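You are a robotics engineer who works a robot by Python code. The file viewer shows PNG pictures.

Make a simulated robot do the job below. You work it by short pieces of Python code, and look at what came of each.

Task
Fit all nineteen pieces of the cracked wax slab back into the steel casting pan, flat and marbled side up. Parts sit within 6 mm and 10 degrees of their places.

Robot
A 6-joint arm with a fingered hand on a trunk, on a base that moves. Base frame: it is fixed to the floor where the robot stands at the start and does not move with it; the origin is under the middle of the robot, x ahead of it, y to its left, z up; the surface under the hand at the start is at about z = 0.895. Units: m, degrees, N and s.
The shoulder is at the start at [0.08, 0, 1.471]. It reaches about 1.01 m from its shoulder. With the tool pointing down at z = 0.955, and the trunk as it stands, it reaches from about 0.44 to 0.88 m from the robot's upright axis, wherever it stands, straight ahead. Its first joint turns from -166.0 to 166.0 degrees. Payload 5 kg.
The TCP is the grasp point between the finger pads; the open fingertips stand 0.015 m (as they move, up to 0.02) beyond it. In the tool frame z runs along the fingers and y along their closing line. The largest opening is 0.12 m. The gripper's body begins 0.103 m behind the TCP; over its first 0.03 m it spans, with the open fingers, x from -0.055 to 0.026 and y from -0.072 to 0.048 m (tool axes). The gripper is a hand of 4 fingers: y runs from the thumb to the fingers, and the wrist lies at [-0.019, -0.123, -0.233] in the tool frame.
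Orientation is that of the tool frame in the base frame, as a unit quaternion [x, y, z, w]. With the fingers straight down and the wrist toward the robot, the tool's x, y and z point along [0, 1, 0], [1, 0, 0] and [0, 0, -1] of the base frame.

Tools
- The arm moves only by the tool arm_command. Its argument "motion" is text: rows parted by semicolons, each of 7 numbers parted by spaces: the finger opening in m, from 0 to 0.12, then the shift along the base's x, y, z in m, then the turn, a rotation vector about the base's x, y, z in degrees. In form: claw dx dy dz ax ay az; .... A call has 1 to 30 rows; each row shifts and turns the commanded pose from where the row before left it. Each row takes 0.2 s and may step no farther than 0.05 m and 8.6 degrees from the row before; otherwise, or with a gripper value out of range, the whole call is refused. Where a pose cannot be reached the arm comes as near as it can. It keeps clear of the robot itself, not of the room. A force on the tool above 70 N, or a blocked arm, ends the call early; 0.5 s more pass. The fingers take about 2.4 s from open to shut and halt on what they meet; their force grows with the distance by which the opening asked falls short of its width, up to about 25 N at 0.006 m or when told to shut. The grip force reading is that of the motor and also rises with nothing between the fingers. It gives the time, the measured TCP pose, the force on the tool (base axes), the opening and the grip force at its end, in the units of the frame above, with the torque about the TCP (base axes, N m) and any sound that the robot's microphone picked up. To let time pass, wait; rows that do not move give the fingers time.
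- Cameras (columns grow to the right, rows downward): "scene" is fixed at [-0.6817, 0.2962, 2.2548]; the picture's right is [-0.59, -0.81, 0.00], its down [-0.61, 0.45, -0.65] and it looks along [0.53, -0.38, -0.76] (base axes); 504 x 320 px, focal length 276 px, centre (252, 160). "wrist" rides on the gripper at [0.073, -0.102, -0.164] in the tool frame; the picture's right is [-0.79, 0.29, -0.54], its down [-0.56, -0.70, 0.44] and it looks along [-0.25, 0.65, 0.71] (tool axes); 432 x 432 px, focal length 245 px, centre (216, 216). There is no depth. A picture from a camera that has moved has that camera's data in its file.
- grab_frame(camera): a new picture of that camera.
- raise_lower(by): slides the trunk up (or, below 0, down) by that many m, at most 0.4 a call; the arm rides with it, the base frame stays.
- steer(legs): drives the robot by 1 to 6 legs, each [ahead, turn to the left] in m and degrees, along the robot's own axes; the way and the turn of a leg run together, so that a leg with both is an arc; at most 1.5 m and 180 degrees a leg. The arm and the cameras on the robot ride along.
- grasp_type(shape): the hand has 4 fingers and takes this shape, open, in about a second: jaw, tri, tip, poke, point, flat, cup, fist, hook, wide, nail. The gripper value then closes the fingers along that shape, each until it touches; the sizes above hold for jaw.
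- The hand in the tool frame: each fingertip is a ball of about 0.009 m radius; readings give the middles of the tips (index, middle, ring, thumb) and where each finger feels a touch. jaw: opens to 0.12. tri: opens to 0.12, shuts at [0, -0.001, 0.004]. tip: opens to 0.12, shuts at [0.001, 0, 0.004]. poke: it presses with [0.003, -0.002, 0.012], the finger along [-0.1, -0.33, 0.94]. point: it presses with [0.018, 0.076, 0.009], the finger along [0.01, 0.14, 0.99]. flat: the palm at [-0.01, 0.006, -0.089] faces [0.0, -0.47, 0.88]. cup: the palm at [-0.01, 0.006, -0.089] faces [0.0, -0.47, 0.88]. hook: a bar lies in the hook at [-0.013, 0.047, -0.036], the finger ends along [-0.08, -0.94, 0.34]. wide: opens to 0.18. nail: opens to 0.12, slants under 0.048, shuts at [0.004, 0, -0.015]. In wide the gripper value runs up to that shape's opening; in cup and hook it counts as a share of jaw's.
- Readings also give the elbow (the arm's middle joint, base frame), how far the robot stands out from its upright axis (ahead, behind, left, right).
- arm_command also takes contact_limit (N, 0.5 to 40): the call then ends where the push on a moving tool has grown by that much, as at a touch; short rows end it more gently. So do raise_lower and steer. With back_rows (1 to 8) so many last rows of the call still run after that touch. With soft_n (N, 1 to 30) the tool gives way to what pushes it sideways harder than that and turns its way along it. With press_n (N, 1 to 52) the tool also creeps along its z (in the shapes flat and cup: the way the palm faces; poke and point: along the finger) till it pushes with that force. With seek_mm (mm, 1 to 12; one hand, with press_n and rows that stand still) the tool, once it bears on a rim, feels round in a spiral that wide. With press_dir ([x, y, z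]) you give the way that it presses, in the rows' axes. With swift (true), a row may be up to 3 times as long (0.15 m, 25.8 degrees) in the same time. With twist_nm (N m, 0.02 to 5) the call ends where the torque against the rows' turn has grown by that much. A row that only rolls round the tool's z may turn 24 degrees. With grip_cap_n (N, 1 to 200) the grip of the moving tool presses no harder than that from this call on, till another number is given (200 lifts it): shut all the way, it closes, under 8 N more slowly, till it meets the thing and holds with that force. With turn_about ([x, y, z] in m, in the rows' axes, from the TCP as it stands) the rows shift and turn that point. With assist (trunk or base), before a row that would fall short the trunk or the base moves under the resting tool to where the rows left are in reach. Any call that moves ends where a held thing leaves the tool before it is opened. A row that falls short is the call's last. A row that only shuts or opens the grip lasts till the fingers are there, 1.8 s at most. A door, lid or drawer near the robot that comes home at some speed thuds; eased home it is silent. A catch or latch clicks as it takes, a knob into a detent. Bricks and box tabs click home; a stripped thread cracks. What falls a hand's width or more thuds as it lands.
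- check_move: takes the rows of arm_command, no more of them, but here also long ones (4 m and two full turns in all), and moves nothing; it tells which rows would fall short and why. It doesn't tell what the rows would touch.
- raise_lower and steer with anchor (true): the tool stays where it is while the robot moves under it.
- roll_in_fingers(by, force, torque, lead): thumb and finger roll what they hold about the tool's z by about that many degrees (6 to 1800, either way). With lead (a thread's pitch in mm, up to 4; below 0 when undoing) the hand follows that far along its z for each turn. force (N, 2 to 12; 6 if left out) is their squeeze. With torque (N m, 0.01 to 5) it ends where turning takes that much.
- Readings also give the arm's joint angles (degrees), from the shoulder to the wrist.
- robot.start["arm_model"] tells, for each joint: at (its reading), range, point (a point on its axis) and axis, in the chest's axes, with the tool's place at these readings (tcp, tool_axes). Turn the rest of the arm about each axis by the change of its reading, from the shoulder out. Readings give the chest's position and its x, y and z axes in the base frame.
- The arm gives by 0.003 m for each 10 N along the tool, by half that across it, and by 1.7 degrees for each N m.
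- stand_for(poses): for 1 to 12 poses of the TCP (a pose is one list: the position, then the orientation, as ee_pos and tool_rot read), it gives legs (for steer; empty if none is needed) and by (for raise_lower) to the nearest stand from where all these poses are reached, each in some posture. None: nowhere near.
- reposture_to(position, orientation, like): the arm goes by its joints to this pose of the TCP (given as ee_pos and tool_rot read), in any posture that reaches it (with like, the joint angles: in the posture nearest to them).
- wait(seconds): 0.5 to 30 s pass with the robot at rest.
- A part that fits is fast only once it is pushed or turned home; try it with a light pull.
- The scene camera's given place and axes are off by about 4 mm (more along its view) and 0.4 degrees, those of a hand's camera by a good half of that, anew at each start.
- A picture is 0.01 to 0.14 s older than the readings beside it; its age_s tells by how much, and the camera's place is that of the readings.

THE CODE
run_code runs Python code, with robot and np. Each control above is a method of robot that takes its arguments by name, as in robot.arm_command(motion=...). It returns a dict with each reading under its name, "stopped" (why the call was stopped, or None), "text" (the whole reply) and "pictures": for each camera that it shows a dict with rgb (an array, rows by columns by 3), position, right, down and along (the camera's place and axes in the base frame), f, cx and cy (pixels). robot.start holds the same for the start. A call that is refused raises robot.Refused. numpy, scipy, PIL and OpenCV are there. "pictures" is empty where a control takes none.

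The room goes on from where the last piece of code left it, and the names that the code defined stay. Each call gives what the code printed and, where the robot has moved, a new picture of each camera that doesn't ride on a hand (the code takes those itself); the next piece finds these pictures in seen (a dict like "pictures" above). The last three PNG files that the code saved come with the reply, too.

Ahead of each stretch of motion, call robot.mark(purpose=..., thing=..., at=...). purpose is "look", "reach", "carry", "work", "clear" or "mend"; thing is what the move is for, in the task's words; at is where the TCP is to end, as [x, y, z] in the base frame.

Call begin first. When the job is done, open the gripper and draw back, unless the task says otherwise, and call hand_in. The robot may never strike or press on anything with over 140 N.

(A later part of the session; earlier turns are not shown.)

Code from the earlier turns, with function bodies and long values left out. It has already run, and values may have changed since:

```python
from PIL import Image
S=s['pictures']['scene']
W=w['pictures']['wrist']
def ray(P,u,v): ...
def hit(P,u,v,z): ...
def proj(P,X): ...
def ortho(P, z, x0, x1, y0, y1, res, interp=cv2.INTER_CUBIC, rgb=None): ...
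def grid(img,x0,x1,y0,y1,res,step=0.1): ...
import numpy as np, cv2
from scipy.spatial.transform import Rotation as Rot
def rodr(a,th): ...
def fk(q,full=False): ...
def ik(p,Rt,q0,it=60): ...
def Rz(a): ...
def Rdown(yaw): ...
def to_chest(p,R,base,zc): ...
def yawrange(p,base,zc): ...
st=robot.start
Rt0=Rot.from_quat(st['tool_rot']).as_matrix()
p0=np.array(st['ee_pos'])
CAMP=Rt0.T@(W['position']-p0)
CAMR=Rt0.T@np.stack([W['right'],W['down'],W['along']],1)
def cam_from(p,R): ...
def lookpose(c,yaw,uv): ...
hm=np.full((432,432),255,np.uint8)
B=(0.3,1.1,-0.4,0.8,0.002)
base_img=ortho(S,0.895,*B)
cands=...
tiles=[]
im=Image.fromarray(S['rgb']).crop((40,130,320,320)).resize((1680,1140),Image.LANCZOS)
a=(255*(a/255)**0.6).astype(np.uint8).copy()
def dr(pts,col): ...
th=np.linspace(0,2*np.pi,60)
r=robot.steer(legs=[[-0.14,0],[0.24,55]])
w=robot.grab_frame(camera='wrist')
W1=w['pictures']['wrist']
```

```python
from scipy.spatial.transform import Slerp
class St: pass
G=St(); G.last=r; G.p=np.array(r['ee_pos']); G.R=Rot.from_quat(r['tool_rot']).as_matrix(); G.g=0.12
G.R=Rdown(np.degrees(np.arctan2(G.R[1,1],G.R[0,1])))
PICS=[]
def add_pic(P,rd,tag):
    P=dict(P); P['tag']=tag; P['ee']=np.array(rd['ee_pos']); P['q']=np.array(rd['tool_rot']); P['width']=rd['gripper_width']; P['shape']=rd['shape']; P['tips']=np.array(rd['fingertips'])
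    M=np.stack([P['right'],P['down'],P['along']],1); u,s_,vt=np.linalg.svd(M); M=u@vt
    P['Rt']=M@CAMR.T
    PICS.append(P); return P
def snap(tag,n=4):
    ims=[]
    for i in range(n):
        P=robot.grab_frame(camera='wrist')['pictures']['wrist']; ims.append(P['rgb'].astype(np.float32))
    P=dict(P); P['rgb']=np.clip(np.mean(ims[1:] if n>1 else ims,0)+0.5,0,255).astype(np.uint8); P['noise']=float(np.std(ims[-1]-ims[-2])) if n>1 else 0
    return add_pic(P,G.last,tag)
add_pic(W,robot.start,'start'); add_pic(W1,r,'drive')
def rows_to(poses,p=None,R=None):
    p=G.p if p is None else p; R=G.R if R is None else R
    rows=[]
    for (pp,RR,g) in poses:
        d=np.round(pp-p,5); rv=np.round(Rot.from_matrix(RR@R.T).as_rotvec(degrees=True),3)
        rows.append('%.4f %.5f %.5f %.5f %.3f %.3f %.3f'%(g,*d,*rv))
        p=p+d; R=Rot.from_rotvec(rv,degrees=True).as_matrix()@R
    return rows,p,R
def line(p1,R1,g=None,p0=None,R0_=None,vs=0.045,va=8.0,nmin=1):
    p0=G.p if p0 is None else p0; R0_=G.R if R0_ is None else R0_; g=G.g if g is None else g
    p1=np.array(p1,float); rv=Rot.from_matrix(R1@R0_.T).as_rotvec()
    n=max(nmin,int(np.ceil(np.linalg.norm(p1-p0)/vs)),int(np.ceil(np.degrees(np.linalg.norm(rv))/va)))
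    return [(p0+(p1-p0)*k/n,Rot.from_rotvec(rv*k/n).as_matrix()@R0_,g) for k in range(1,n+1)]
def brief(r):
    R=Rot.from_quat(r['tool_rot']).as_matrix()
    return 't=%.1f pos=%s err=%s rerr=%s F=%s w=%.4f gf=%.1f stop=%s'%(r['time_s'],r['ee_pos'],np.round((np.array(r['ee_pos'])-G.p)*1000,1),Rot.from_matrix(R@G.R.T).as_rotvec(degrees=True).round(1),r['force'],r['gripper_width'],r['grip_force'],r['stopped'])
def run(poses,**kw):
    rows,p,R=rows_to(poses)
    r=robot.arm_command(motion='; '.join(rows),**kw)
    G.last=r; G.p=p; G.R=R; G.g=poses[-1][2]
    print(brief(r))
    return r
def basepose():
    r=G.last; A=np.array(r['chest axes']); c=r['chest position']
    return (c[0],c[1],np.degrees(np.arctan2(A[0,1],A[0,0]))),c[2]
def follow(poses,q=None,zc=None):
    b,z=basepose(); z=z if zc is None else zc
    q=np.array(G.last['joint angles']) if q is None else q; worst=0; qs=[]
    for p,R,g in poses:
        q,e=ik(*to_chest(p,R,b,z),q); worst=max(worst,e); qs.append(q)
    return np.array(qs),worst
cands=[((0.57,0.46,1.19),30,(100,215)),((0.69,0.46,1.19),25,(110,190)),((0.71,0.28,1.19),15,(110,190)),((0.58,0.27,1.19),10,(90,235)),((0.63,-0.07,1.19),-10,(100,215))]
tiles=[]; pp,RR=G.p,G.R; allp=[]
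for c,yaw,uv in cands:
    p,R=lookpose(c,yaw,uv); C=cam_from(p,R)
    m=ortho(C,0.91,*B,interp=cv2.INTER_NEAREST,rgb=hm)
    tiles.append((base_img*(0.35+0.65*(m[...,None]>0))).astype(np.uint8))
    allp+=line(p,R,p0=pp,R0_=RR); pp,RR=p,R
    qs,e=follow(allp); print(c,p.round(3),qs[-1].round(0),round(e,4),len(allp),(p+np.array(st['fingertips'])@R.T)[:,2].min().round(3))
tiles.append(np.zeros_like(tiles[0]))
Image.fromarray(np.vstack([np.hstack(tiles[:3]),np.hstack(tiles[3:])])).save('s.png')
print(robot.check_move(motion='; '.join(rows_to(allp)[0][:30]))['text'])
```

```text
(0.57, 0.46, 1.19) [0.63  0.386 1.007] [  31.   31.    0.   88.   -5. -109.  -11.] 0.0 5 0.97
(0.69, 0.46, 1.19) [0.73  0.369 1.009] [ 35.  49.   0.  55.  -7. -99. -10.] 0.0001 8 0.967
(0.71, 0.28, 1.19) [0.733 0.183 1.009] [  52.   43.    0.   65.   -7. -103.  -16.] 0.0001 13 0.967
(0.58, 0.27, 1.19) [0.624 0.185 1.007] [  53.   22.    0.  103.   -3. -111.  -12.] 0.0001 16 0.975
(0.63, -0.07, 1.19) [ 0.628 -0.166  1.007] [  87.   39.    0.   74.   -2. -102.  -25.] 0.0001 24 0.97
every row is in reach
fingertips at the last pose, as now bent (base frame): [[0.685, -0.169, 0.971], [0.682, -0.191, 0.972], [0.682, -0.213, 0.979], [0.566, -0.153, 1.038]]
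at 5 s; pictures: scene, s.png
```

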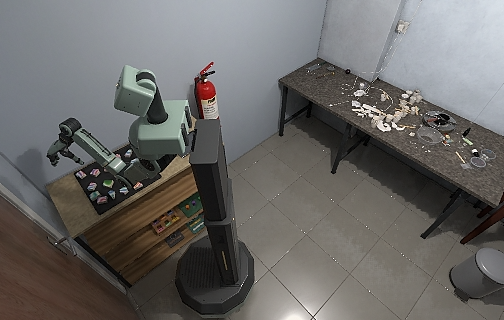

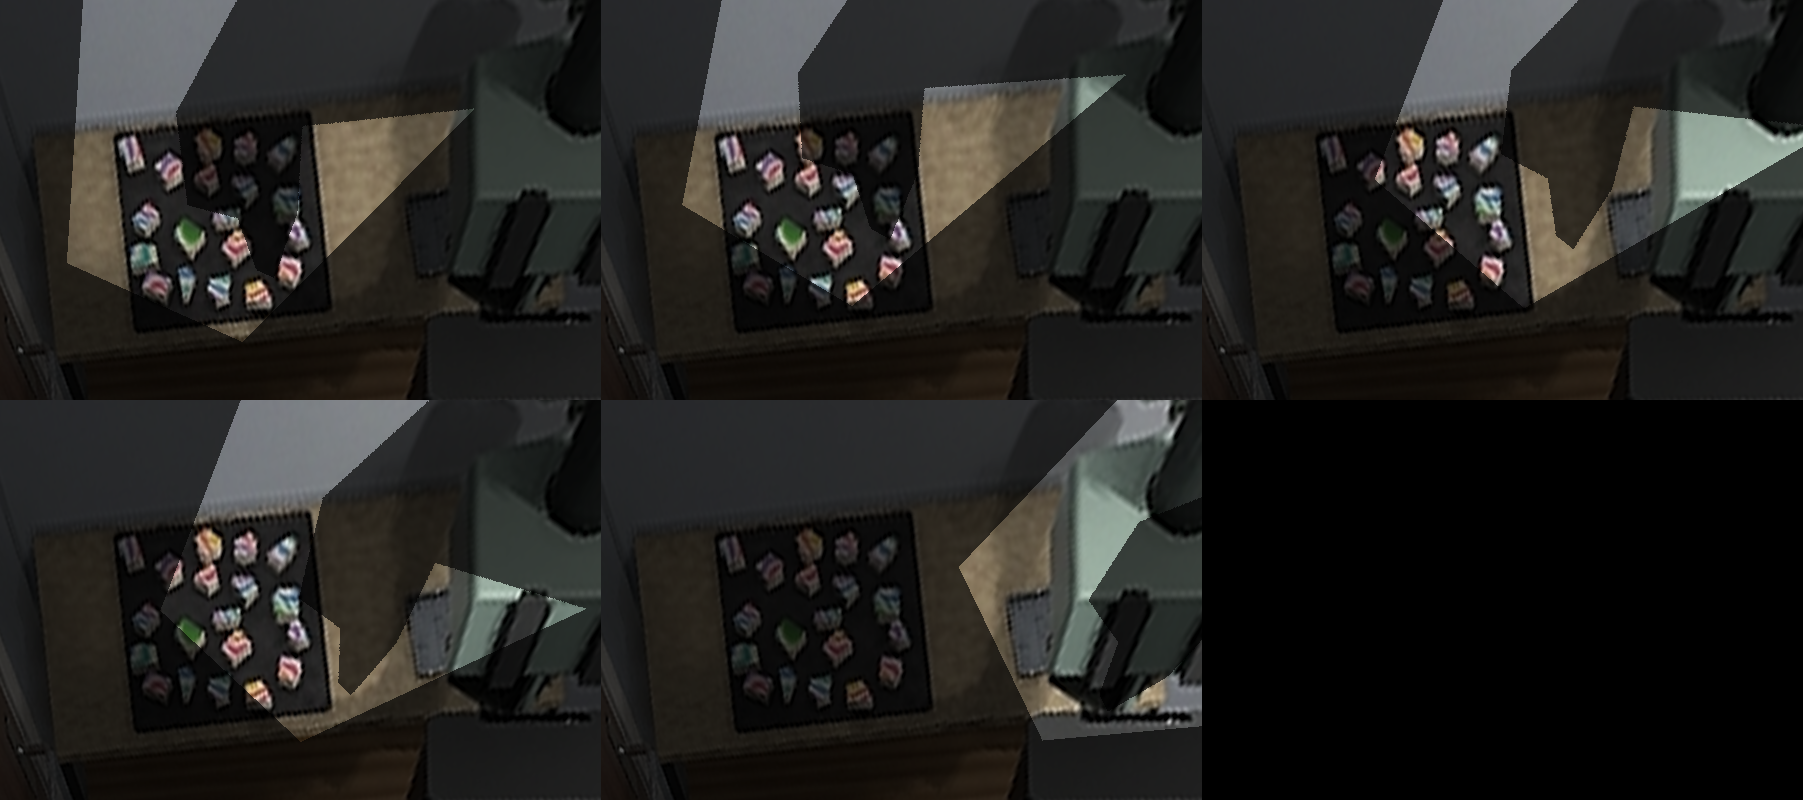

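```python
cands=[((0.56,0.46,1.19),30,(100,215)),((0.70,0.46,1.19),25,(110,190)),((0.72,0.29,1.19),15,(110,190)),((0.565,0.275,1.19),10,(90,235))]
ims=[]
for i,(c,yaw,uv) in enumerate(cands):
    p,R=lookpose(c,yaw,uv)
    robot.mark(purpose='look',thing='wax pieces on the mat',at=p.round(3).tolist())
    r=run(line(p,R))
    P=snap('look%d'%i,6); ims.append(P['rgb']); print(P['noise'],list(r['pictures'].keys()),r['joint angles'],r['chest position'])
Image.fromarray(np.vstack([np.hstack(ims[:2]),np.hstack(ims[2:])])).resize((1728,1728),Image.LANCZOS).save('w.png')
```

```text
t=6.2 pos=[0.6182, 0.3861, 1.007] err=[-1.7  0.6  0.2] rerr=[ 0.  -0.2  0.1] F=[-0.7, -0.6, 1.0] w=0.1196 gf=0.1 stop=None
1.7882763147354126 [] [30.8, 29.5, 0.0, 90.1, -5.5, -109.7, -10.4] [0.0667, 0.1073, 1.4702]
t=7.6 pos=[0.7372, 0.3692, 1.0091] err=[-2.4  0.5  0.2] rerr=[-0.1  0.2  0.1] F=[0.3, -0.2, -0.2] w=0.1197 gf=0.1 stop=None
2.6570165157318115 [] [35.5, 50.8, 0.0, 50.3, -7.4, -96.8, -9.5] [0.0661, 0.1066, 1.4722]
t=9.6 pos=[0.7435, 0.1924, 1.0102] err=[ 0.4 -0.9  1.3] rerr=[-0.1 -0.1  0.1] F=[0.3, -0.4, -0.9] w=0.1197 gf=0.0 stop=None
2.5684115886688232 [] [50.9, 44.7, 0.0, 62.4, -7.0, -101.8, -15.5] [0.0674, 0.1065, 1.4706]
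t=10.8 pos=[0.6065, 0.1889, 1.0086] err=[-2.9 -1.   1.6] rerr=[ 0.3 -0.2  0.1] F=[-0.5, -0.2, 0.5] w=0.1197 gf=0.0 stop=None
1.0921584367752075 [] [52.5, 20.3, 0.0, 105.8, -3.4, -111.7, -11.3] [0.0667, 0.1065, 1.4708]
at 11 s; pictures: scene, w.png
```

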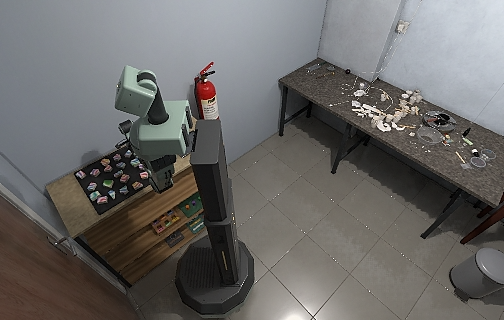

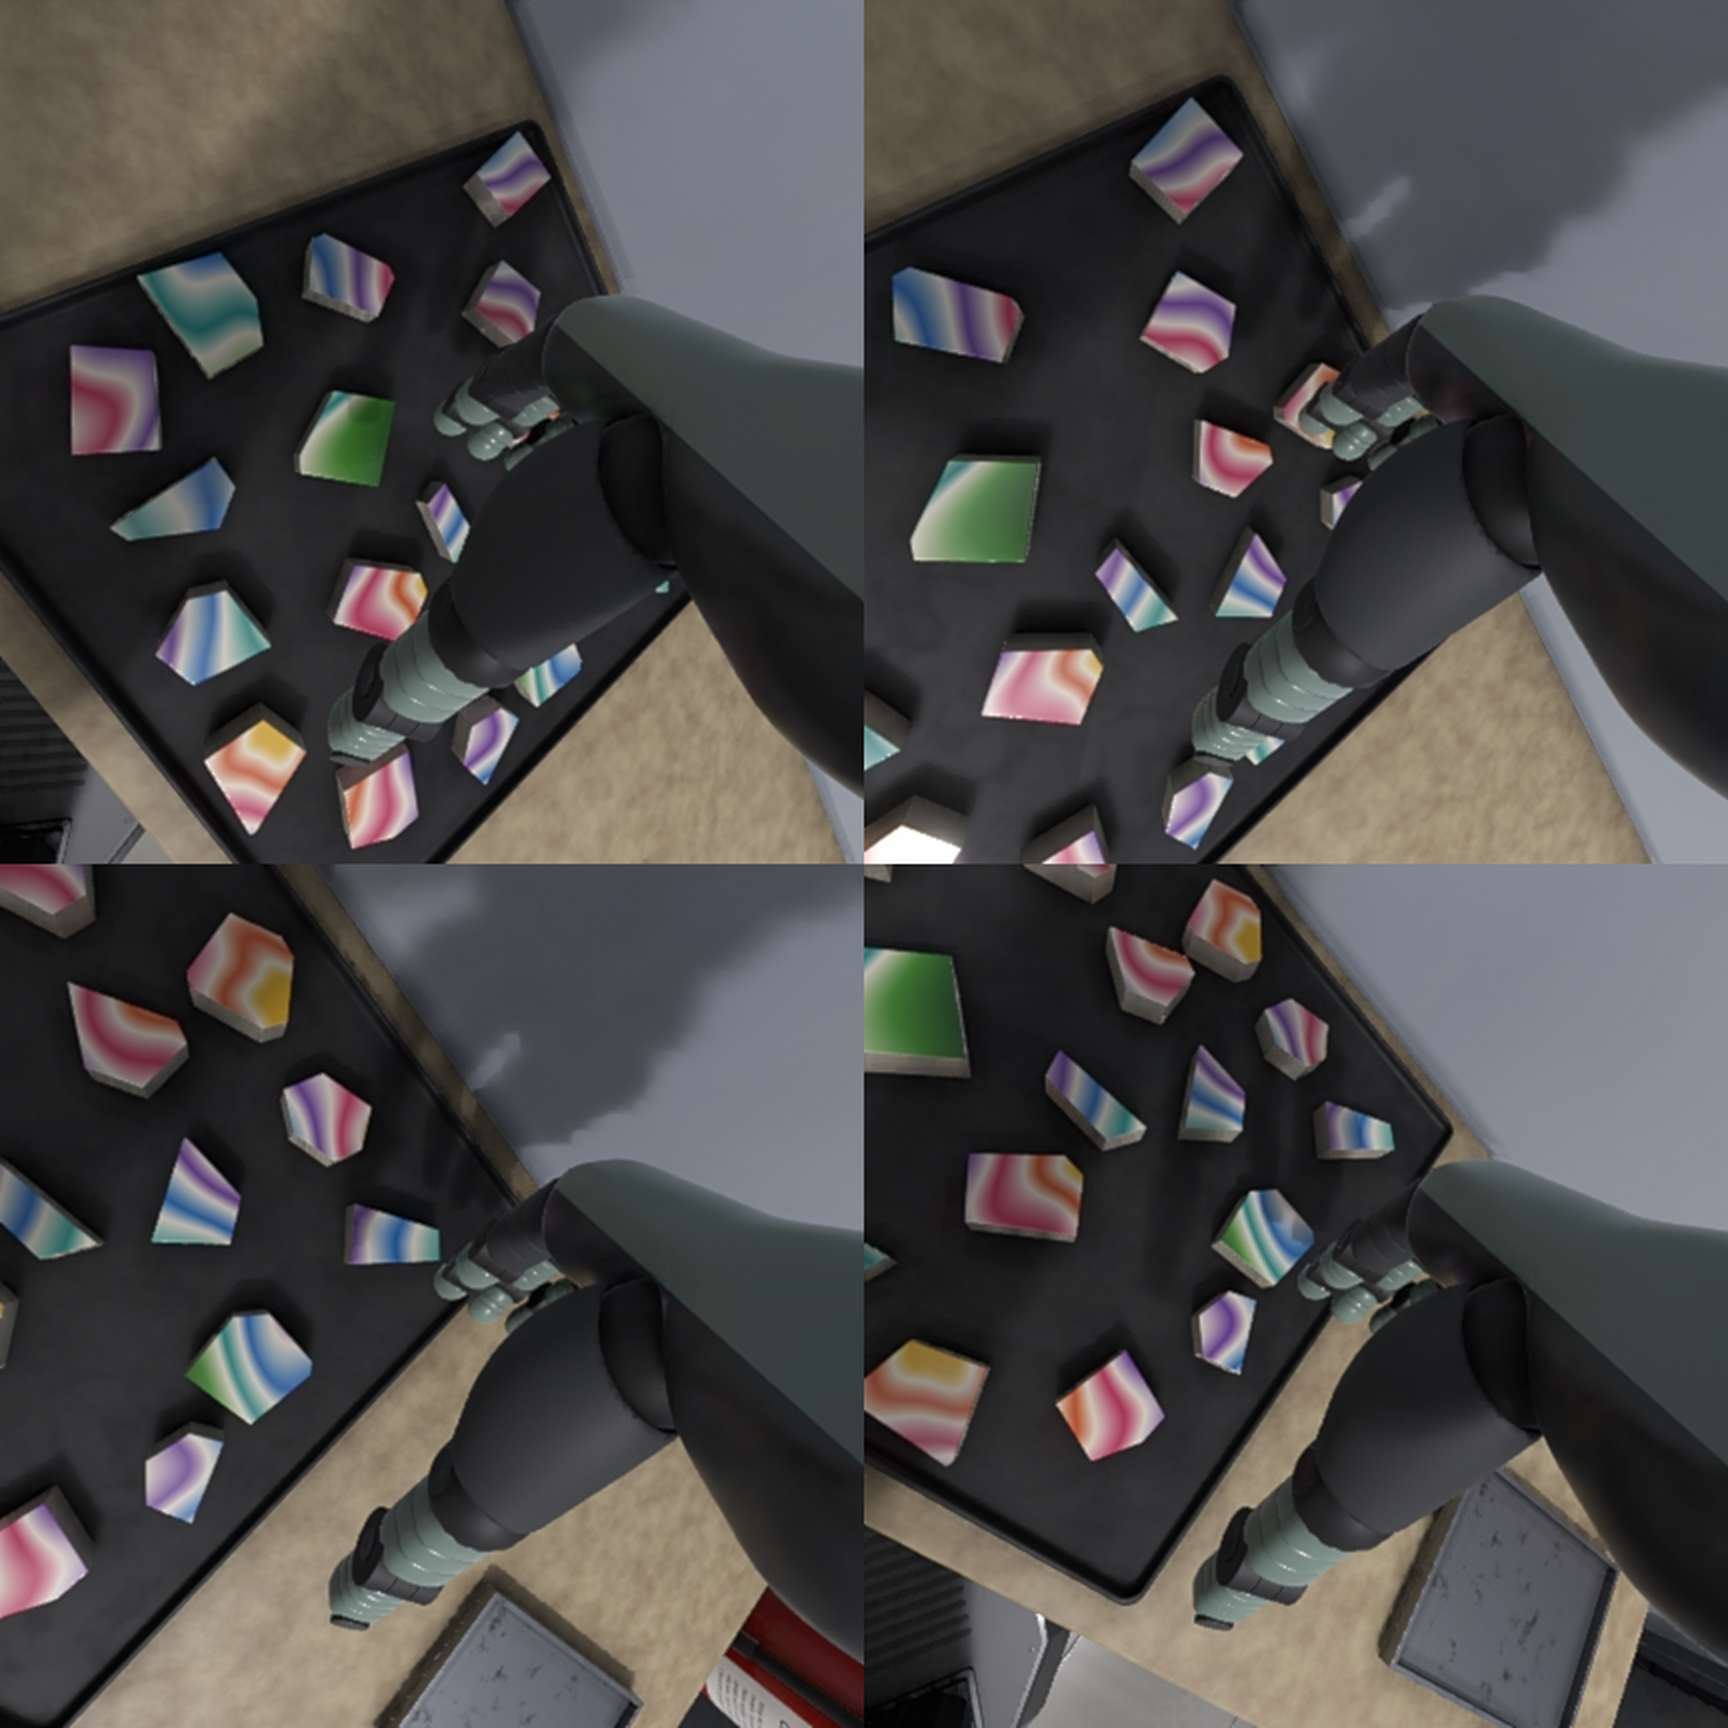

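```python
def handmask(P):
    return P.get('mask',hm)
B=(0.44,0.88,0.14,0.6,0.0005)
views=PICS[1:]
zs=np.arange(0.900,0.936,0.002); sc=[]
for z in zs:
    O=[ortho(P,z,*B[:4],0.001).astype(np.float32) for P in views]; M=[ortho(P,z,*B[:4],0.001,interp=cv2.INTER_NEAREST,rgb=hm)>0 for P in views]
    F=[]
    for o in O:
        s_=o.sum(2,keepdims=True)+30; c=o/s_; F.append(c-cv2.GaussianBlur(c,(0,0),6))
    row=[]
    for i in range(len(views)):
        for j in range(i+1,len(views)):
            m=M[i]&M[j]; a=F[i][m].ravel(); b=F[j][m].ravel()
            row.append((a@b)/np.sqrt((a@a)*(b@b)+1e-9))
    sc.append(row)
sc=np.array(sc); print(zs[sc.argmax(0)].round(3),sc.max(0).round(2))
z=0.918
O=[grid(ortho(P,z,*B),*B,step=0.05) for P in views[1:]]
Image.fromarray(np.vstack([np.hstack(O[:2]),np.hstack(O[2:])])).save('w.png')
```

```text
[0.92  0.916 0.922 0.92  0.918 0.908 0.922 0.906 0.918 0.92 ] [0.65 0.41 0.38 0.27 0.43 0.41 0.26 0.26 0.28 0.51]
at 11 s; pictures: w.png
```

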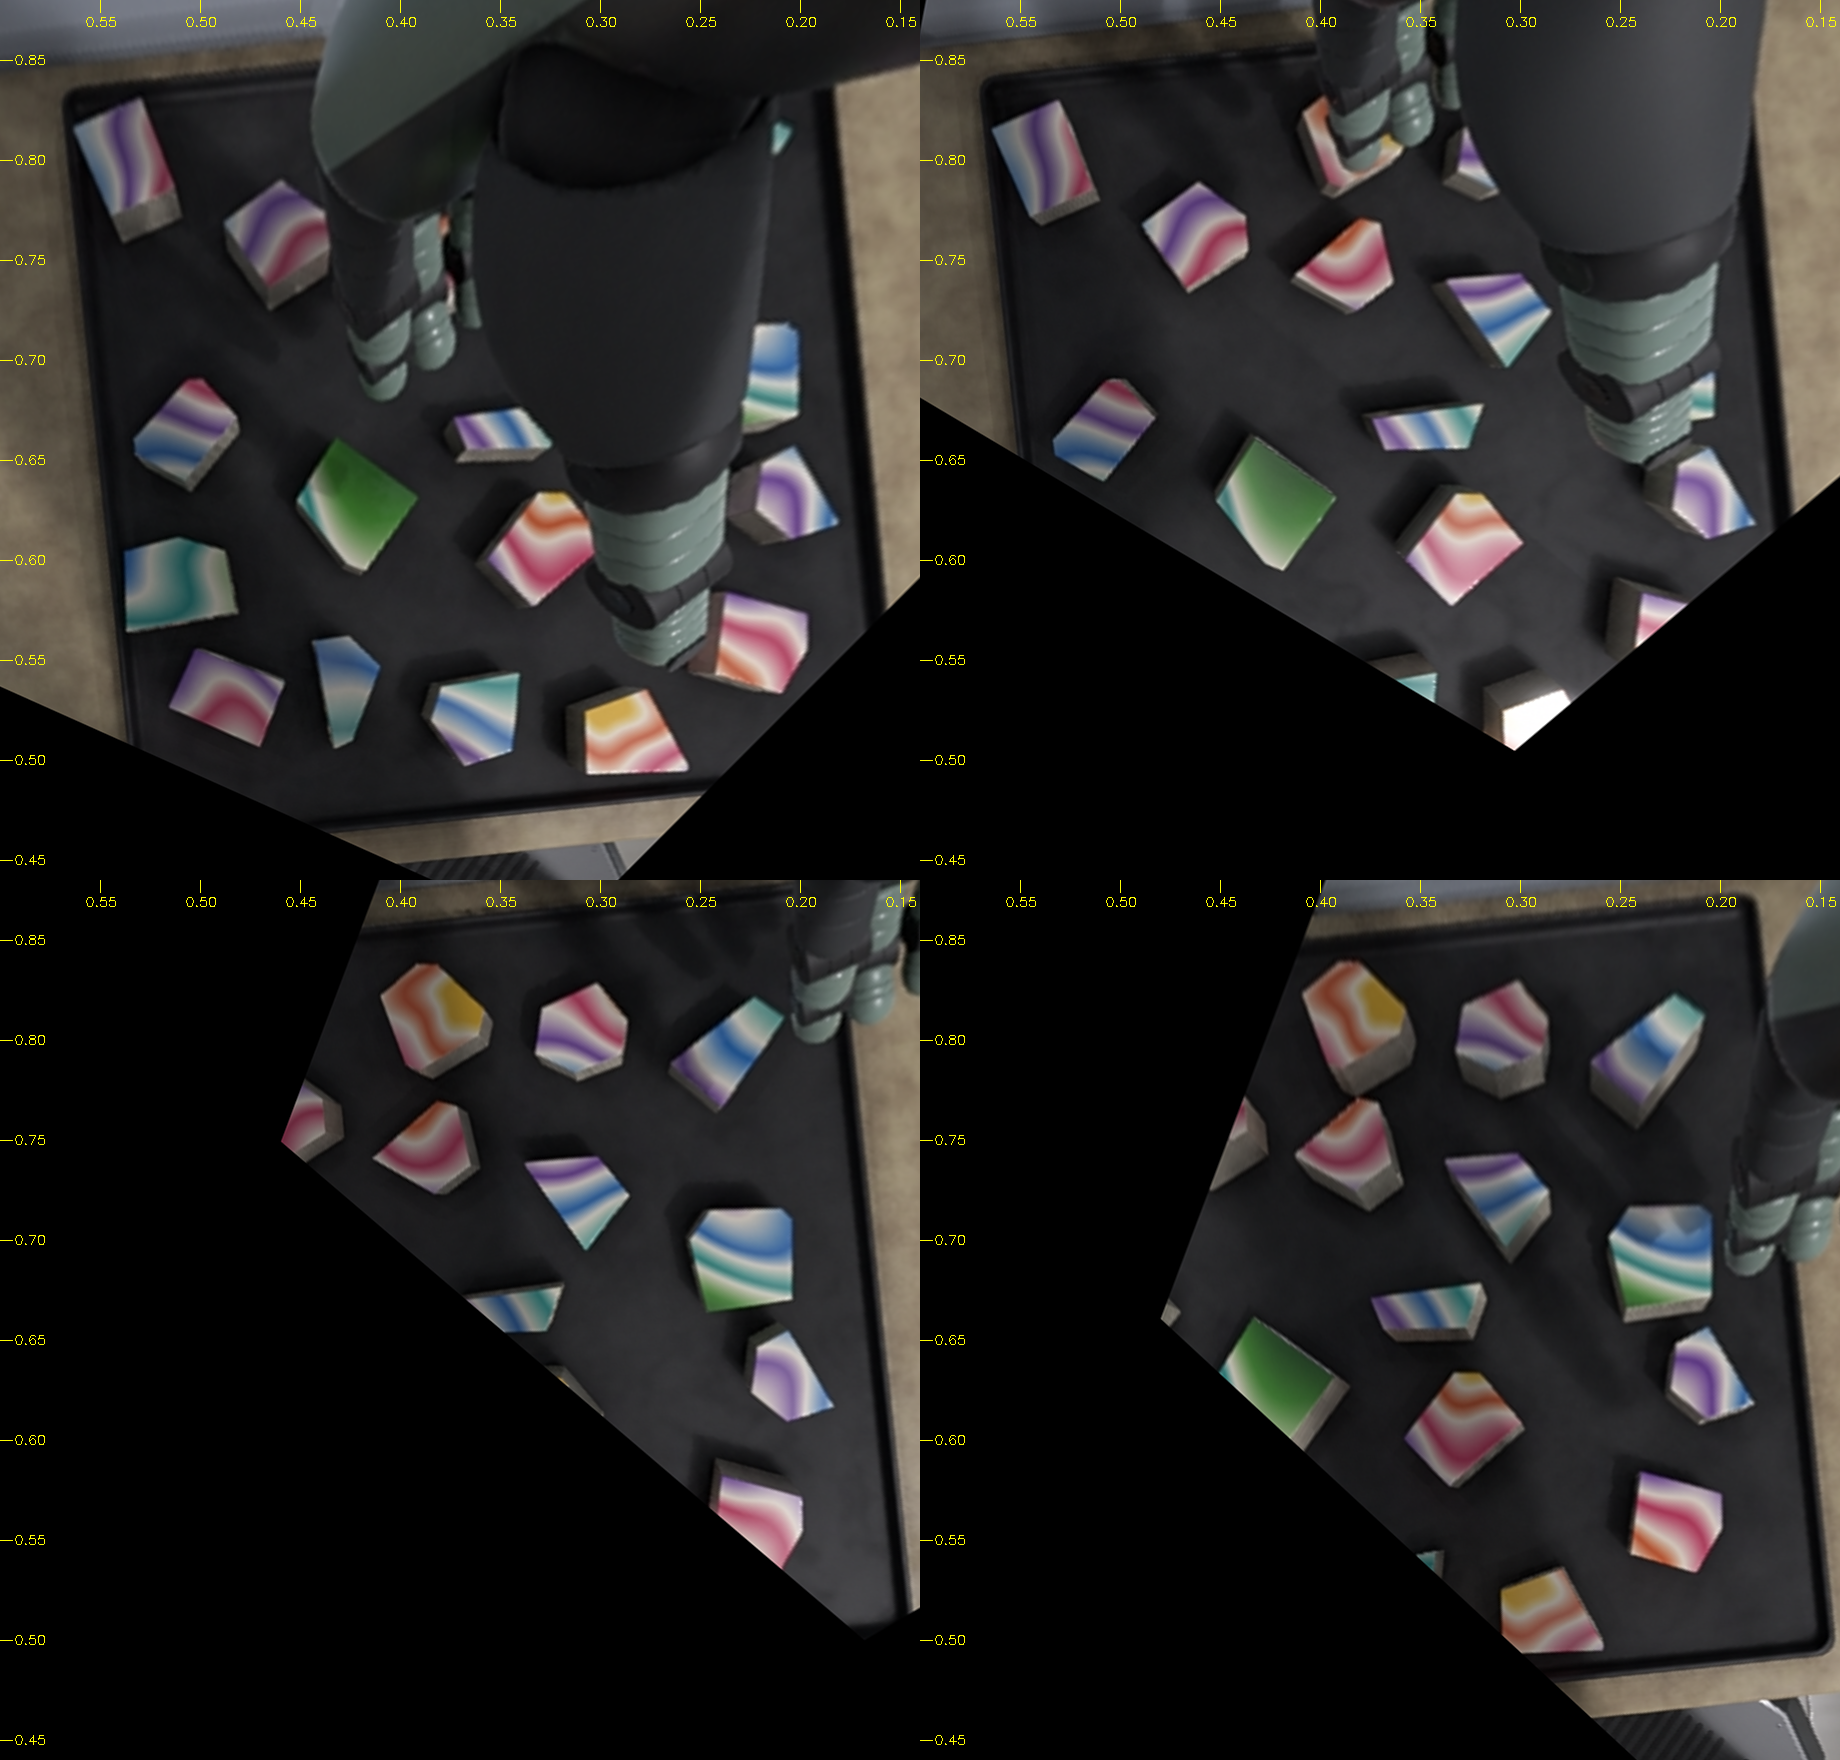

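```python
ZT=0.921
CEN={1:(0.799,0.538),2:(0.762,0.460),3:(0.813,0.384),4:(0.806,0.309),5:(0.794,0.237),6:(0.748,0.386),7:(0.722,0.310),8:(0.692,0.229),9:(0.666,0.507),10:(0.666,0.346),11:(0.632,0.205),12:(0.628,0.422),13:(0.606,0.328),14:(0.588,0.511),15:(0.559,0.222),16:(0.532,0.487),17:(0.536,0.428),18:(0.522,0.362),19:(0.513,0.286)}
BEST={1:3,2:3,3:4,4:4,5:4,6:3,7:4,8:4,9:3,10:3,11:5,12:2,13:5,14:2,15:5,16:2,17:2,18:2,19:2}
def crop(P,c,z=None,h=0.038,res=0.0002,gam=0.75):
    z=ZT if z is None else z
    o=ortho(P,z,c[0]-h+res/4,c[0]+h,c[1]-h+res/4,c[1]+h,res)
    return (255*(o/255.)**gam).astype(np.uint8)
def sheet(tiles,n):
    tiles=list(tiles)
    while len(tiles)%n: tiles.append(np.zeros_like(tiles[0]))
    return np.vstack([np.hstack(tiles[i:i+n]) for i in range(0,len(tiles),n)])
tiles=[]
for k in CEN:
    t=crop(PICS[BEST[k]],CEN[k]).copy(); cv2.putText(t,str(k),(5,22),0,0.8,(255,255,0),2); t[:,0]=255; t[0]=255; tiles.append(t)
print(tiles[0].shape)
Image.fromarray(sheet(tiles,5)).save('w.png')
```

```text
(380, 380, 3)
at 11 s; pictures: w.png
```

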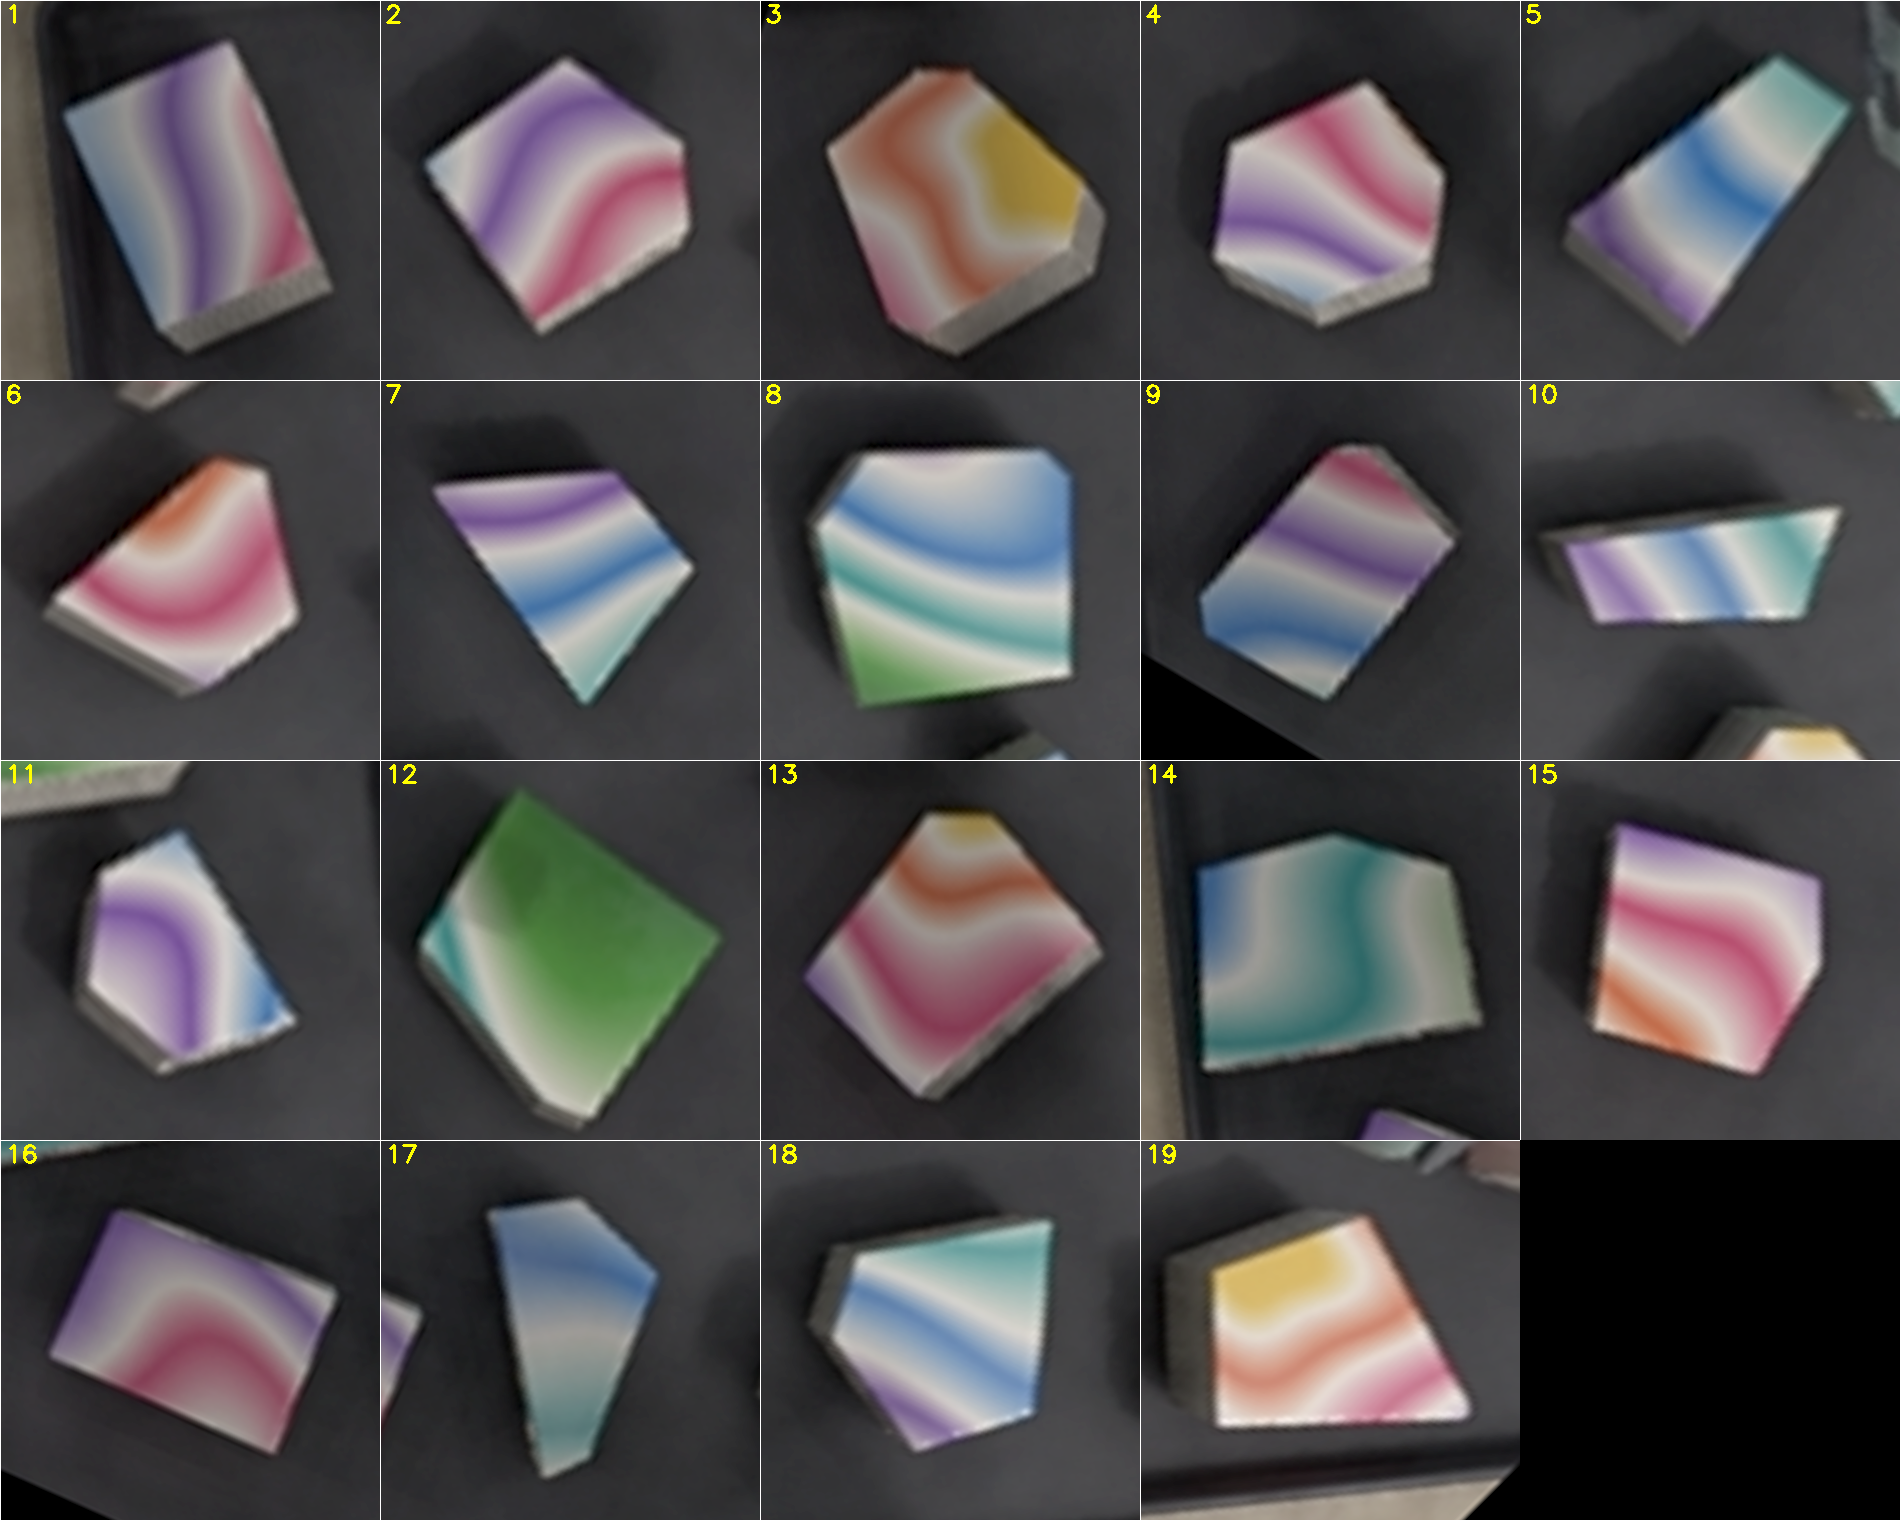

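```python
D={1:[(64,114),(231,39),(316,262),(162,328)],
2:[(424,162),(566,57),(684,143),(688,226),(536,323)],
3:[(826,150),(917,70),(968,69),(1085,186),(1069,250),(921,339),(888,318)],
4:[(1230,143),(1369,80),(1446,175),(1431,257),(1315,303),(1214,259)],
5:[(1570,219),(1777,54),(1851,105),(1694,329)],
6:[(55,597),(219,454),(266,470),(299,614),(204,687)],
7:[(432,488),(615,471),(695,568),(586,706)],
8:[(864,453),(1043,449),(1072,475),(1072,676),(860,707),(817,525)],
9:[(1200,598),(1331,450),(1371,450),(1453,543),(1329,699),(1205,633)],
10:[(1565,543),(1842,508),(1803,617),(1597,622)],
11:[(100,879),(181,828),(296,1021),(168,1064),(89,984)],
12:[(519,788),(722,937),(589,1116),(545,1100),(421,942)],
13:[(927,812),(991,812),(1097,938),(920,1094),(804,978)],
14:[(1200,869),(1336,833),(1450,867),(1481,1022),(1203,1070)],
15:[(1619,823),(1821,880),(1822,962),(1757,1075),(1595,1028)],
16:[(116,1210),(335,1293),(275,1453),(49,1355)],
17:[(487,1212),(581,1198),(658,1274),(591,1457),(542,1478)],
18:[(857,1255),(1053,1220),(1035,1412),(917,1451),(833,1337)],
19:[(1212,1271),(1366,1215),(1472,1414),(1217,1425)]}
def area(p): return 0.5*np.sum(p[:,0]*np.roll(p[:,1],-1)-p[:,1]*np.roll(p[:,0],-1))
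def centroid(p):
    q=np.roll(p,-1,0); c=p[:,0]*q[:,1]-p[:,1]*q[:,0]
    return ((p+q)*c[:,None]).sum(0)/(3*c.sum())
POLY={}
for k,v in D.items():
    v=np.array(v,float)-[((k-1)%5)*380,((k-1)//5)*380]
    p=np.c_[CEN[k][0]+0.038-0.0002*v[:,1],CEN[k][1]+0.038-0.0002*v[:,0]]
    if area(p)<0: p=p[::-1]
    POLY[k]=p
print('total area',sum(area(p) for p in POLY.values()))
def sample(P,xy,z,img=None):
    uv=proj(P,np.c_[xy,np.full(len(xy),z)]).astype(np.float32)-0.5
    return cv2.remap((P['rgb'] if img is None else img).astype(np.float32),uv[:,0][None],uv[:,1][None],cv2.INTER_LINEAR)[0]
def chroma(c):
    l=np.log(c+8.); return np.c_[l[:,0]-l[:,1],l[:,2]-l[:,1]]
E=[]
for k,p in POLY.items():
    for a in range(len(p)):
        u,v=p[a],p[(a+1)%len(p)]; L=np.linalg.norm(v-u); t=(v-u)/L; n=np.array([-t[1],t[0]])
        s_=np.linspace(0.1,0.9,24)[:,None]
        E.append((k,a,L,chroma(sample(PICS[BEST[k]],u+(v-u)*s_+n*0.0012,ZT))))
    print(k,[round(e[2]*1000,1) for e in E if e[0]==k], 'ang',[int(round(np.degrees(np.arccos(np.dot(p[a-1]-p[a],p[(a+1)%len(p)]-p[a])/np.linalg.norm(p[a-1]-p[a])/np.linalg.norm(p[(a+1)%len(p)]-p[a]))))) for a in range(len(p))])
M=[]
for i,e in enumerate(E):
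    for f in E[i+1:]:
        if e[0]==f[0]: continue
        dl=abs(e[2]-f[2])*1000
        c=np.sqrt(np.mean((e[3]-f[3][::-1])**2))/(0.05+np.sqrt(np.mean(e[3]**2+f[3]**2)/2))
        M.append((c+0.08*dl,e[0],e[1],f[0],f[1],round(e[2]*1000,1),round(f[2]*1000,1),round(c,2)))
M.sort()
for m in M[:60]: print(round(m[0],2),m[1:])
```

```text
total area 0.02940235999999989
1 [np.float64(33.5), np.float64(47.7), np.float64(36.6), np.float64(47.1)] ang [91, 92, 87, 90]
2 [np.float64(36.1), np.float64(16.6), np.float64(29.2), np.float64(35.3), np.float64(39.2)] ang [92, 120, 129, 107, 92]
3 [np.float64(7.8), np.float64(34.5), np.float64(13.2), np.float64(33.1), np.float64(10.2), np.float64(24.2), np.float64(35.8)] ang [143, 117, 135, 121, 134, 140, 111]
4 [np.float64(22.0), np.float64(25.0), np.float64(16.7), np.float64(24.5), np.float64(30.5), np.float64(23.4)] ang [106, 135, 122, 131, 105, 122]
5 [np.float64(54.7), np.float64(18.0), np.float64(52.9), np.float64(33.2)] ang [83, 90, 107, 80]
6 [np.float64(24.0), np.float64(29.5), np.float64(9.9), np.float64(43.5), np.float64(34.8)] ang [111, 115, 122, 120, 72]
7 [np.float64(35.2), np.float64(25.1), np.float64(36.8), np.float64(53.4)] ang [74, 102, 124, 60]
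8 [np.float64(37.4), np.float64(42.9), np.float64(40.2), np.float64(7.8), np.float64(35.8), np.float64(17.2)] ang [134, 95, 98, 132, 137, 124]
9 [np.float64(28.1), np.float64(39.9), np.float64(24.8), np.float64(8.0), np.float64(39.5), np.float64(7.1)] ang [126, 100, 100, 131, 132, 130]
10 [np.float64(41.2), np.float64(23.2), np.float64(55.8), np.float64(17.0)] ang [111, 111, 63, 75]
11 [np.float64(22.5), np.float64(27.0), np.float64(44.9), np.float64(19.1), np.float64(21.1)] ang [129, 116, 78, 89, 128]
12 [np.float64(40.2), np.float64(9.4), np.float64(44.6), np.float64(50.4), np.float64(36.5)] ang [109, 148, 107, 90, 86]
13 [np.float64(32.8), np.float64(47.2), np.float64(32.9), np.float64(12.8), np.float64(41.3)] ang [98, 94, 91, 130, 127]
14 [np.float64(56.4), np.float64(31.6), np.float64(23.8), np.float64(28.1), np.float64(40.2)] ang [81, 88, 118, 149, 104]
15 [np.float64(33.7), np.float64(26.1), np.float64(16.4), np.float64(42.0), np.float64(41.3)] ang [100, 104, 149, 106, 81]
16 [np.float64(49.3), np.float64(34.2), np.float64(46.8), np.float64(31.9)] ang [89, 87, 90, 94]
17 [np.float64(10.7), np.float64(39.0), np.float64(21.6), np.float64(19.0), np.float64(54.3)] ang [78, 133, 115, 127, 87]
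18 [np.float64(28.3), np.float64(24.9), np.float64(38.6), np.float64(39.8), np.float64(17.1)] ang [127, 108, 114, 75, 116]
19 [np.float64(51.0), np.float64(45.1), np.float64(32.8), np.float64(30.8)] ang [89, 64, 98, 108]
0.13 (8, 5, 18, 4, np.float64(17.2), np.float64(17.1), np.float32(0.12))
0.14 (3, 2, 13, 3, np.float64(13.2), np.float64(12.8), np.float32(0.11))
0.2 (17, 1, 18, 2, np.float64(39.0), np.float64(38.6), np.float32(0.17))
0.21 (8, 2, 14, 4, np.float64(40.2), np.float64(40.2), np.float32(0.21))
0.23 (8, 3, 9, 5, np.float64(7.8), np.float64(7.1), np.float32(0.17))
0.25 (2, 4, 9, 4, np.float64(39.2), np.float64(39.5), np.float32(0.22))
0.27 (2, 0, 3, 6, np.float64(36.1), np.float64(35.8), np.float32(0.25))
0.27 (4, 4, 6, 1, np.float64(30.5), np.float64(29.5), np.float32(0.19))
0.28 (5, 3, 16, 3, np.float64(33.2), np.float64(31.9), np.float32(0.19))
0.3 (13, 4, 15, 4, np.float64(41.3), np.float64(41.3), np.float32(0.29))
0.31 (1, 0, 16, 1, np.float64(33.5), np.float64(34.2), np.float32(0.25))
0.31 (3, 3, 19, 2, np.float64(33.1), np.float64(32.8), np.float32(0.28))
0.34 (3, 0, 9, 3, np.float64(7.8), np.float64(8.0), np.float32(0.33))
0.34 (1, 1, 13, 1, np.float64(47.7), np.float64(47.2), np.float32(0.3))
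0.35 (5, 2, 7, 3, np.float64(52.9), np.float64(53.4), np.float32(0.31))
0.35 (4, 5, 11, 4, np.float64(23.4), np.float64(21.1), np.float32(0.16))
0.35 (2, 1, 4, 2, np.float64(16.6), np.float64(16.7), np.float32(0.34))
0.41 (10, 1, 14, 2, np.float64(23.2), np.float64(23.8), np.float32(0.36))
0.41 (9, 2, 15, 1, np.float64(24.8), np.float64(26.1), np.float32(0.31))
0.42 (9, 0, 14, 3, np.float64(28.1), np.float64(28.1), np.float32(0.42))
0.42 (16, 0, 19, 0, np.float64(49.3), np.float64(51.0), np.float32(0.28))
0.43 (6, 0, 11, 0, np.float64(24.0), np.float64(22.5), np.float32(0.31))
0.43 (4, 0, 11, 3, np.float64(22.0), np.float64(19.1), np.float32(0.2))
0.44 (3, 4, 6, 2, np.float64(10.2), np.float64(9.9), np.float32(0.42))
0.44 (8, 1, 12, 2, np.float64(42.9), np.float64(44.6), np.float32(0.3))
0.47 (8, 0, 12, 4, np.float64(37.4), np.float64(36.5), np.float32(0.4))
0.47 (13, 2, 15, 0, np.float64(32.9), np.float64(33.7), np.float32(0.41))
0.49 (10, 3, 15, 2, np.float64(17.0), np.float64(16.4), np.float32(0.44))
0.5 (3, 1, 15, 0, np.float64(34.5), np.float64(33.7), np.float32(0.43))
0.5 (9, 1, 10, 0, np.float64(39.9), np.float64(41.2), np.float32(0.39))
0.5 (3, 1, 13, 2, np.float64(34.5), np.float64(32.9), np.float32(0.37))
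0.53 (6, 1, 15, 1, np.float64(29.5), np.float64(26.1), np.float32(0.25))
0.53 (4, 3, 6, 0, np.float64(24.5), np.float64(24.0), np.float32(0.49))
0.55 (11, 3, 17, 3, np.float64(19.1), np.float64(19.0), np.float32(0.54))
0.58 (2, 2, 18, 0, np.float64(29.2), np.float64(28.3), np.float32(0.51))
0.59 (13, 2, 19, 3, np.float64(32.9), np.float64(30.8), np.float32(0.42))
0.61 (3, 5, 4, 3, np.float64(24.2), np.float64(24.5), np.float32(0.59))
0.64 (3, 6, 16, 1, np.float64(35.8), np.float64(34.2), np.float32(0.51))
0.64 (6, 3, 19, 1, np.float64(43.5), np.float64(45.1), np.float32(0.52))
0.65 (6, 4, 8, 4, np.float64(34.8), np.float64(35.8), np.float32(0.57))
0.65 (2, 3, 8, 4, np.float64(35.3), np.float64(35.8), np.float32(0.61))
0.65 (3, 1, 6, 4, np.float64(34.5), np.float64(34.8), np.float32(0.63))
0.68 (4, 0, 17, 2, np.float64(22.0), np.float64(21.6), np.float32(0.65))
0.68 (17, 3, 18, 4, np.float64(19.0), np.float64(17.1), np.float32(0.53))
0.68 (7, 1, 11, 1, np.float64(25.1), np.float64(27.0), np.float32(0.53))
0.69 (4, 1, 18, 1, np.float64(25.0), np.float64(24.9), np.float32(0.68))
0.71 (2, 2, 6, 1, np.float64(29.2), np.float64(29.5), np.float32(0.68))
0.71 (1, 0, 2, 0, np.float64(33.5), np.float64(36.1), np.float32(0.51))
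0.72 (2, 2, 16, 3, np.float64(29.2), np.float64(31.9), np.float32(0.5))
0.72 (12, 0, 18, 2, np.float64(40.2), np.float64(38.6), np.float32(0.6))
0.73 (13, 1, 16, 0, np.float64(47.2), np.float64(49.3), np.float32(0.56))
0.74 (4, 2, 15, 2, np.float64(16.7), np.float64(16.4), np.float32(0.72))
0.75 (3, 6, 6, 4, np.float64(35.8), np.float64(34.8), np.float32(0.67))
0.76 (2, 2, 4, 4, np.float64(29.2), np.float64(30.5), np.float32(0.65))
0.76 (14, 4, 17, 1, np.float64(40.2), np.float64(39.0), np.float32(0.66))
0.76 (3, 5, 9, 2, np.float64(24.2), np.float64(24.8), np.float32(0.72))
0.76 (15, 0, 19, 2, np.float64(33.7), np.float64(32.8), np.float32(0.69))
0.77 (3, 6, 7, 2, np.float64(35.8), np.float64(36.8), np.float32(0.69))
0.77 (12, 1, 17, 0, np.float64(9.4), np.float64(10.7), np.float32(0.66))
0.77 (3, 1, 19, 3, np.float64(34.5), np.float64(30.8), np.float32(0.47))
at 11 s; pictures: none, as the robot has not moved
```

```python
def R2(a): return np.array([[np.cos(a),-np.sin(a)],[np.sin(a),np.cos(a)]])
C0={k:centroid(p) for k,p in POLY.items()}
LOC={k:POLY[k]-C0[k] for k in POLY}
def placed(k,pose): return LOC[k]@R2(pose[2]).T+pose[:2]
def attach(k,pk,a,j,b,gap=0.001):
    p=placed(k,pk); u,v=p[a],p[(a+1)%len(p)]; t=(v-u)/np.linalg.norm(v-u); n=np.array([t[1],-t[0]])
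    q=LOC[j]; u2,v2=q[b],q[(b+1)%len(q)]; t2=v2-u2
    th=np.arctan2(-t[1],-t[0])-np.arctan2(t2[1],t2[0])
    return np.r_[(u+v)/2+n*gap-R2(th)@((u2+v2)/2),th]
def overlap(p,q):
    a,_=cv2.intersectConvexConvex((p*1000).astype(np.float32),(q*1000).astype(np.float32)); return a
def score_new(j,pj,A):
    q=placed(j,pj); s=0
    for k,pk in A.items():
        p=placed(k,pk)
        if overlap(p,q)>60: return -9
        for b in range(len(q)):
            for a in range(len(p)):
                d=max(np.linalg.norm(q[b]-p[(a+1)%len(p)]),np.linalg.norm(q[(b+1)%len(q)]-p[a]))
                if d<0.0045: s+=1.1-MC[(k,a,j,b)]
    return s
MC={}
for m in M: MC[m[1:5]]=m[0]; MC[(m[3],m[4],m[1],m[2])]=m[0]
def grow(seed):
    A={seed:np.zeros(3)}; tot=0; log=[]
    while len(A)<19:
        best=None
        for (k,a,j,b),c in MC.items():
            if c<0.9 and k in A and j not in A:
                pj=attach(k,A[k],a,j,b); s=score_new(j,pj,A)
                if best is None or s>best[0]: best=(s,j,pj,k)
        if best is None or best[0]<-1: break
        A[best[1]]=best[2]; tot+=best[0]; log.append((best[1],round(best[0],2)))
    return A,tot,log
res=[grow(s_) for s_ in (3,8,9,2,13)]
for A,t,l in res: print(len(A),round(t,2),l)
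A=max(res,key=lambda x:x[1])[0]
def render(A,x0,x1,y0,y1,res=0.0002,label=True):
    xs=np.arange(x1,x0,-res); ys=np.arange(y1,y0,-res); X,Y=np.meshgrid(xs,ys,indexing='ij'); out=np.zeros(X.shape+(3,),np.uint8)
    for k,pk in A.items():
        p=placed(k,pk); m=np.zeros(X.shape,np.uint8)
        cv2.fillPoly(m,[(np.c_[(y1-p[:,1])/res,(x1-p[:,0])/res]*16).astype(np.int32)],1,shift=4); m=m>0
        xy=(np.c_[X[m],Y[m]]-pk[:2])@R2(pk[2])+C0[k]
        c=np.vstack([sample(PICS[BEST[k]],xy[i:i+30000],ZT) for i in range(0,len(xy),30000)])
        c=c*215/np.percentile(c.max(1),97); out[m]=np.clip(c,0,255)
        if label: cv2.putText(out,str(k),(int((y1-pk[1])/res)-12,int((x1-pk[0])/res)+10),0,1,(0,0,0),2)
    return out
allp=np.vstack([placed(k,A[k]) for k in A]); lo=allp.min(0)-0.005; hi=allp.max(0)+0.005
Image.fromarray(render(A,lo[0],hi[0],lo[1],hi[1])).save('w.png')
```

```text
19 25.48 [(13, np.float64(0.96)), (15, np.float64(1.41)), (9, np.float64(1.44)), (2, np.float64(1.68)), (8, np.float64(1.32)), (14, np.float64(1.57)), (10, np.float64(1.91)), (18, np.float64(1.49)), (4, np.float64(1.65)), (6, np.float64(1.49)), (19, np.float64(1.76)), (11, np.float64(1.43)), (17, np.float64(1.87)), (12, np.float64(1.28)), (1, np.float64(0.76)), (16, np.float64(1.47)), (5, np.float64(0.82)), (7, np.float64(1.17))]
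19 24.93 [(18, np.float64(0.97)), (2, np.float64(0.98)), (9, np.float64(1.73)), (3, np.float64(1.59)), (4, np.float64(1.65)), (14, np.float64(1.57)), (6, np.float64(1.49)), (11, np.float64(1.43)), (17, np.float64(1.87)), (10, np.float64(1.29)), (15, np.float64(1.9)), (12, np.float64(1.28)), (19, np.float64(1.25)), (13, np.float64(1.47)), (1, np.float64(0.76)), (16, np.float64(1.47)), (5, np.float64(0.82)), (7, np.float64(1.42))]
19 25.73 [(8, np.float64(0.87)), (14, np.float64(1.57)), (2, np.float64(1.31)), (3, np.float64(1.59)), (18, np.float64(1.49)), (4, np.float64(1.65)), (6, np.float64(1.49)), (11, np.float64(1.43)), (17, np.float64(1.87)), (10, np.float64(1.29)), (15, np.float64(1.9)), (13, np.float64(1.76)), (19, np.float64(1.76)), (12, np.float64(1.28)), (1, np.float64(0.76)), (16, np.float64(1.47)), (5, np.float64(0.82)), (7, np.float64(1.42))]
19 25.73 [(9, np.float64(0.85)), (3, np.float64(1.59)), (8, np.float64(1.32)), (14, np.float64(1.57)), (18, np.float64(1.49)), (4, np.float64(1.65)), (6, np.float64(1.49)), (11, np.float64(1.43)), (17, np.float64(1.87)), (10, np.float64(1.29)), (15, np.float64(1.9)), (13, np.float64(1.76)), (19, np.float64(1.76)), (12, np.float64(1.28)), (1, np.float64(0.76)), (16, np.float64(1.47)), (5, np.float64(0.82)), (7, np.float64(1.42))]
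19 25.48 [(3, np.float64(0.96)), (15, np.float64(1.41)), (9, np.float64(1.44)), (2, np.float64(1.68)), (8, np.float64(1.32)), (14, np.float64(1.57)), (10, np.float64(1.91)), (18, np.float64(1.49)), (4, np.float64(1.65)), (6, np.float64(1.49)), (19, np.float64(1.76)), (11, np.float64(1.43)), (17, np.float64(1.87)), (12, np.float64(1.28)), (1, np.float64(0.76)), (16, np.float64(1.47)), (5, np.float64(0.82)), (7, np.float64(1.17))]
at 11 s; pictures: w.png
```

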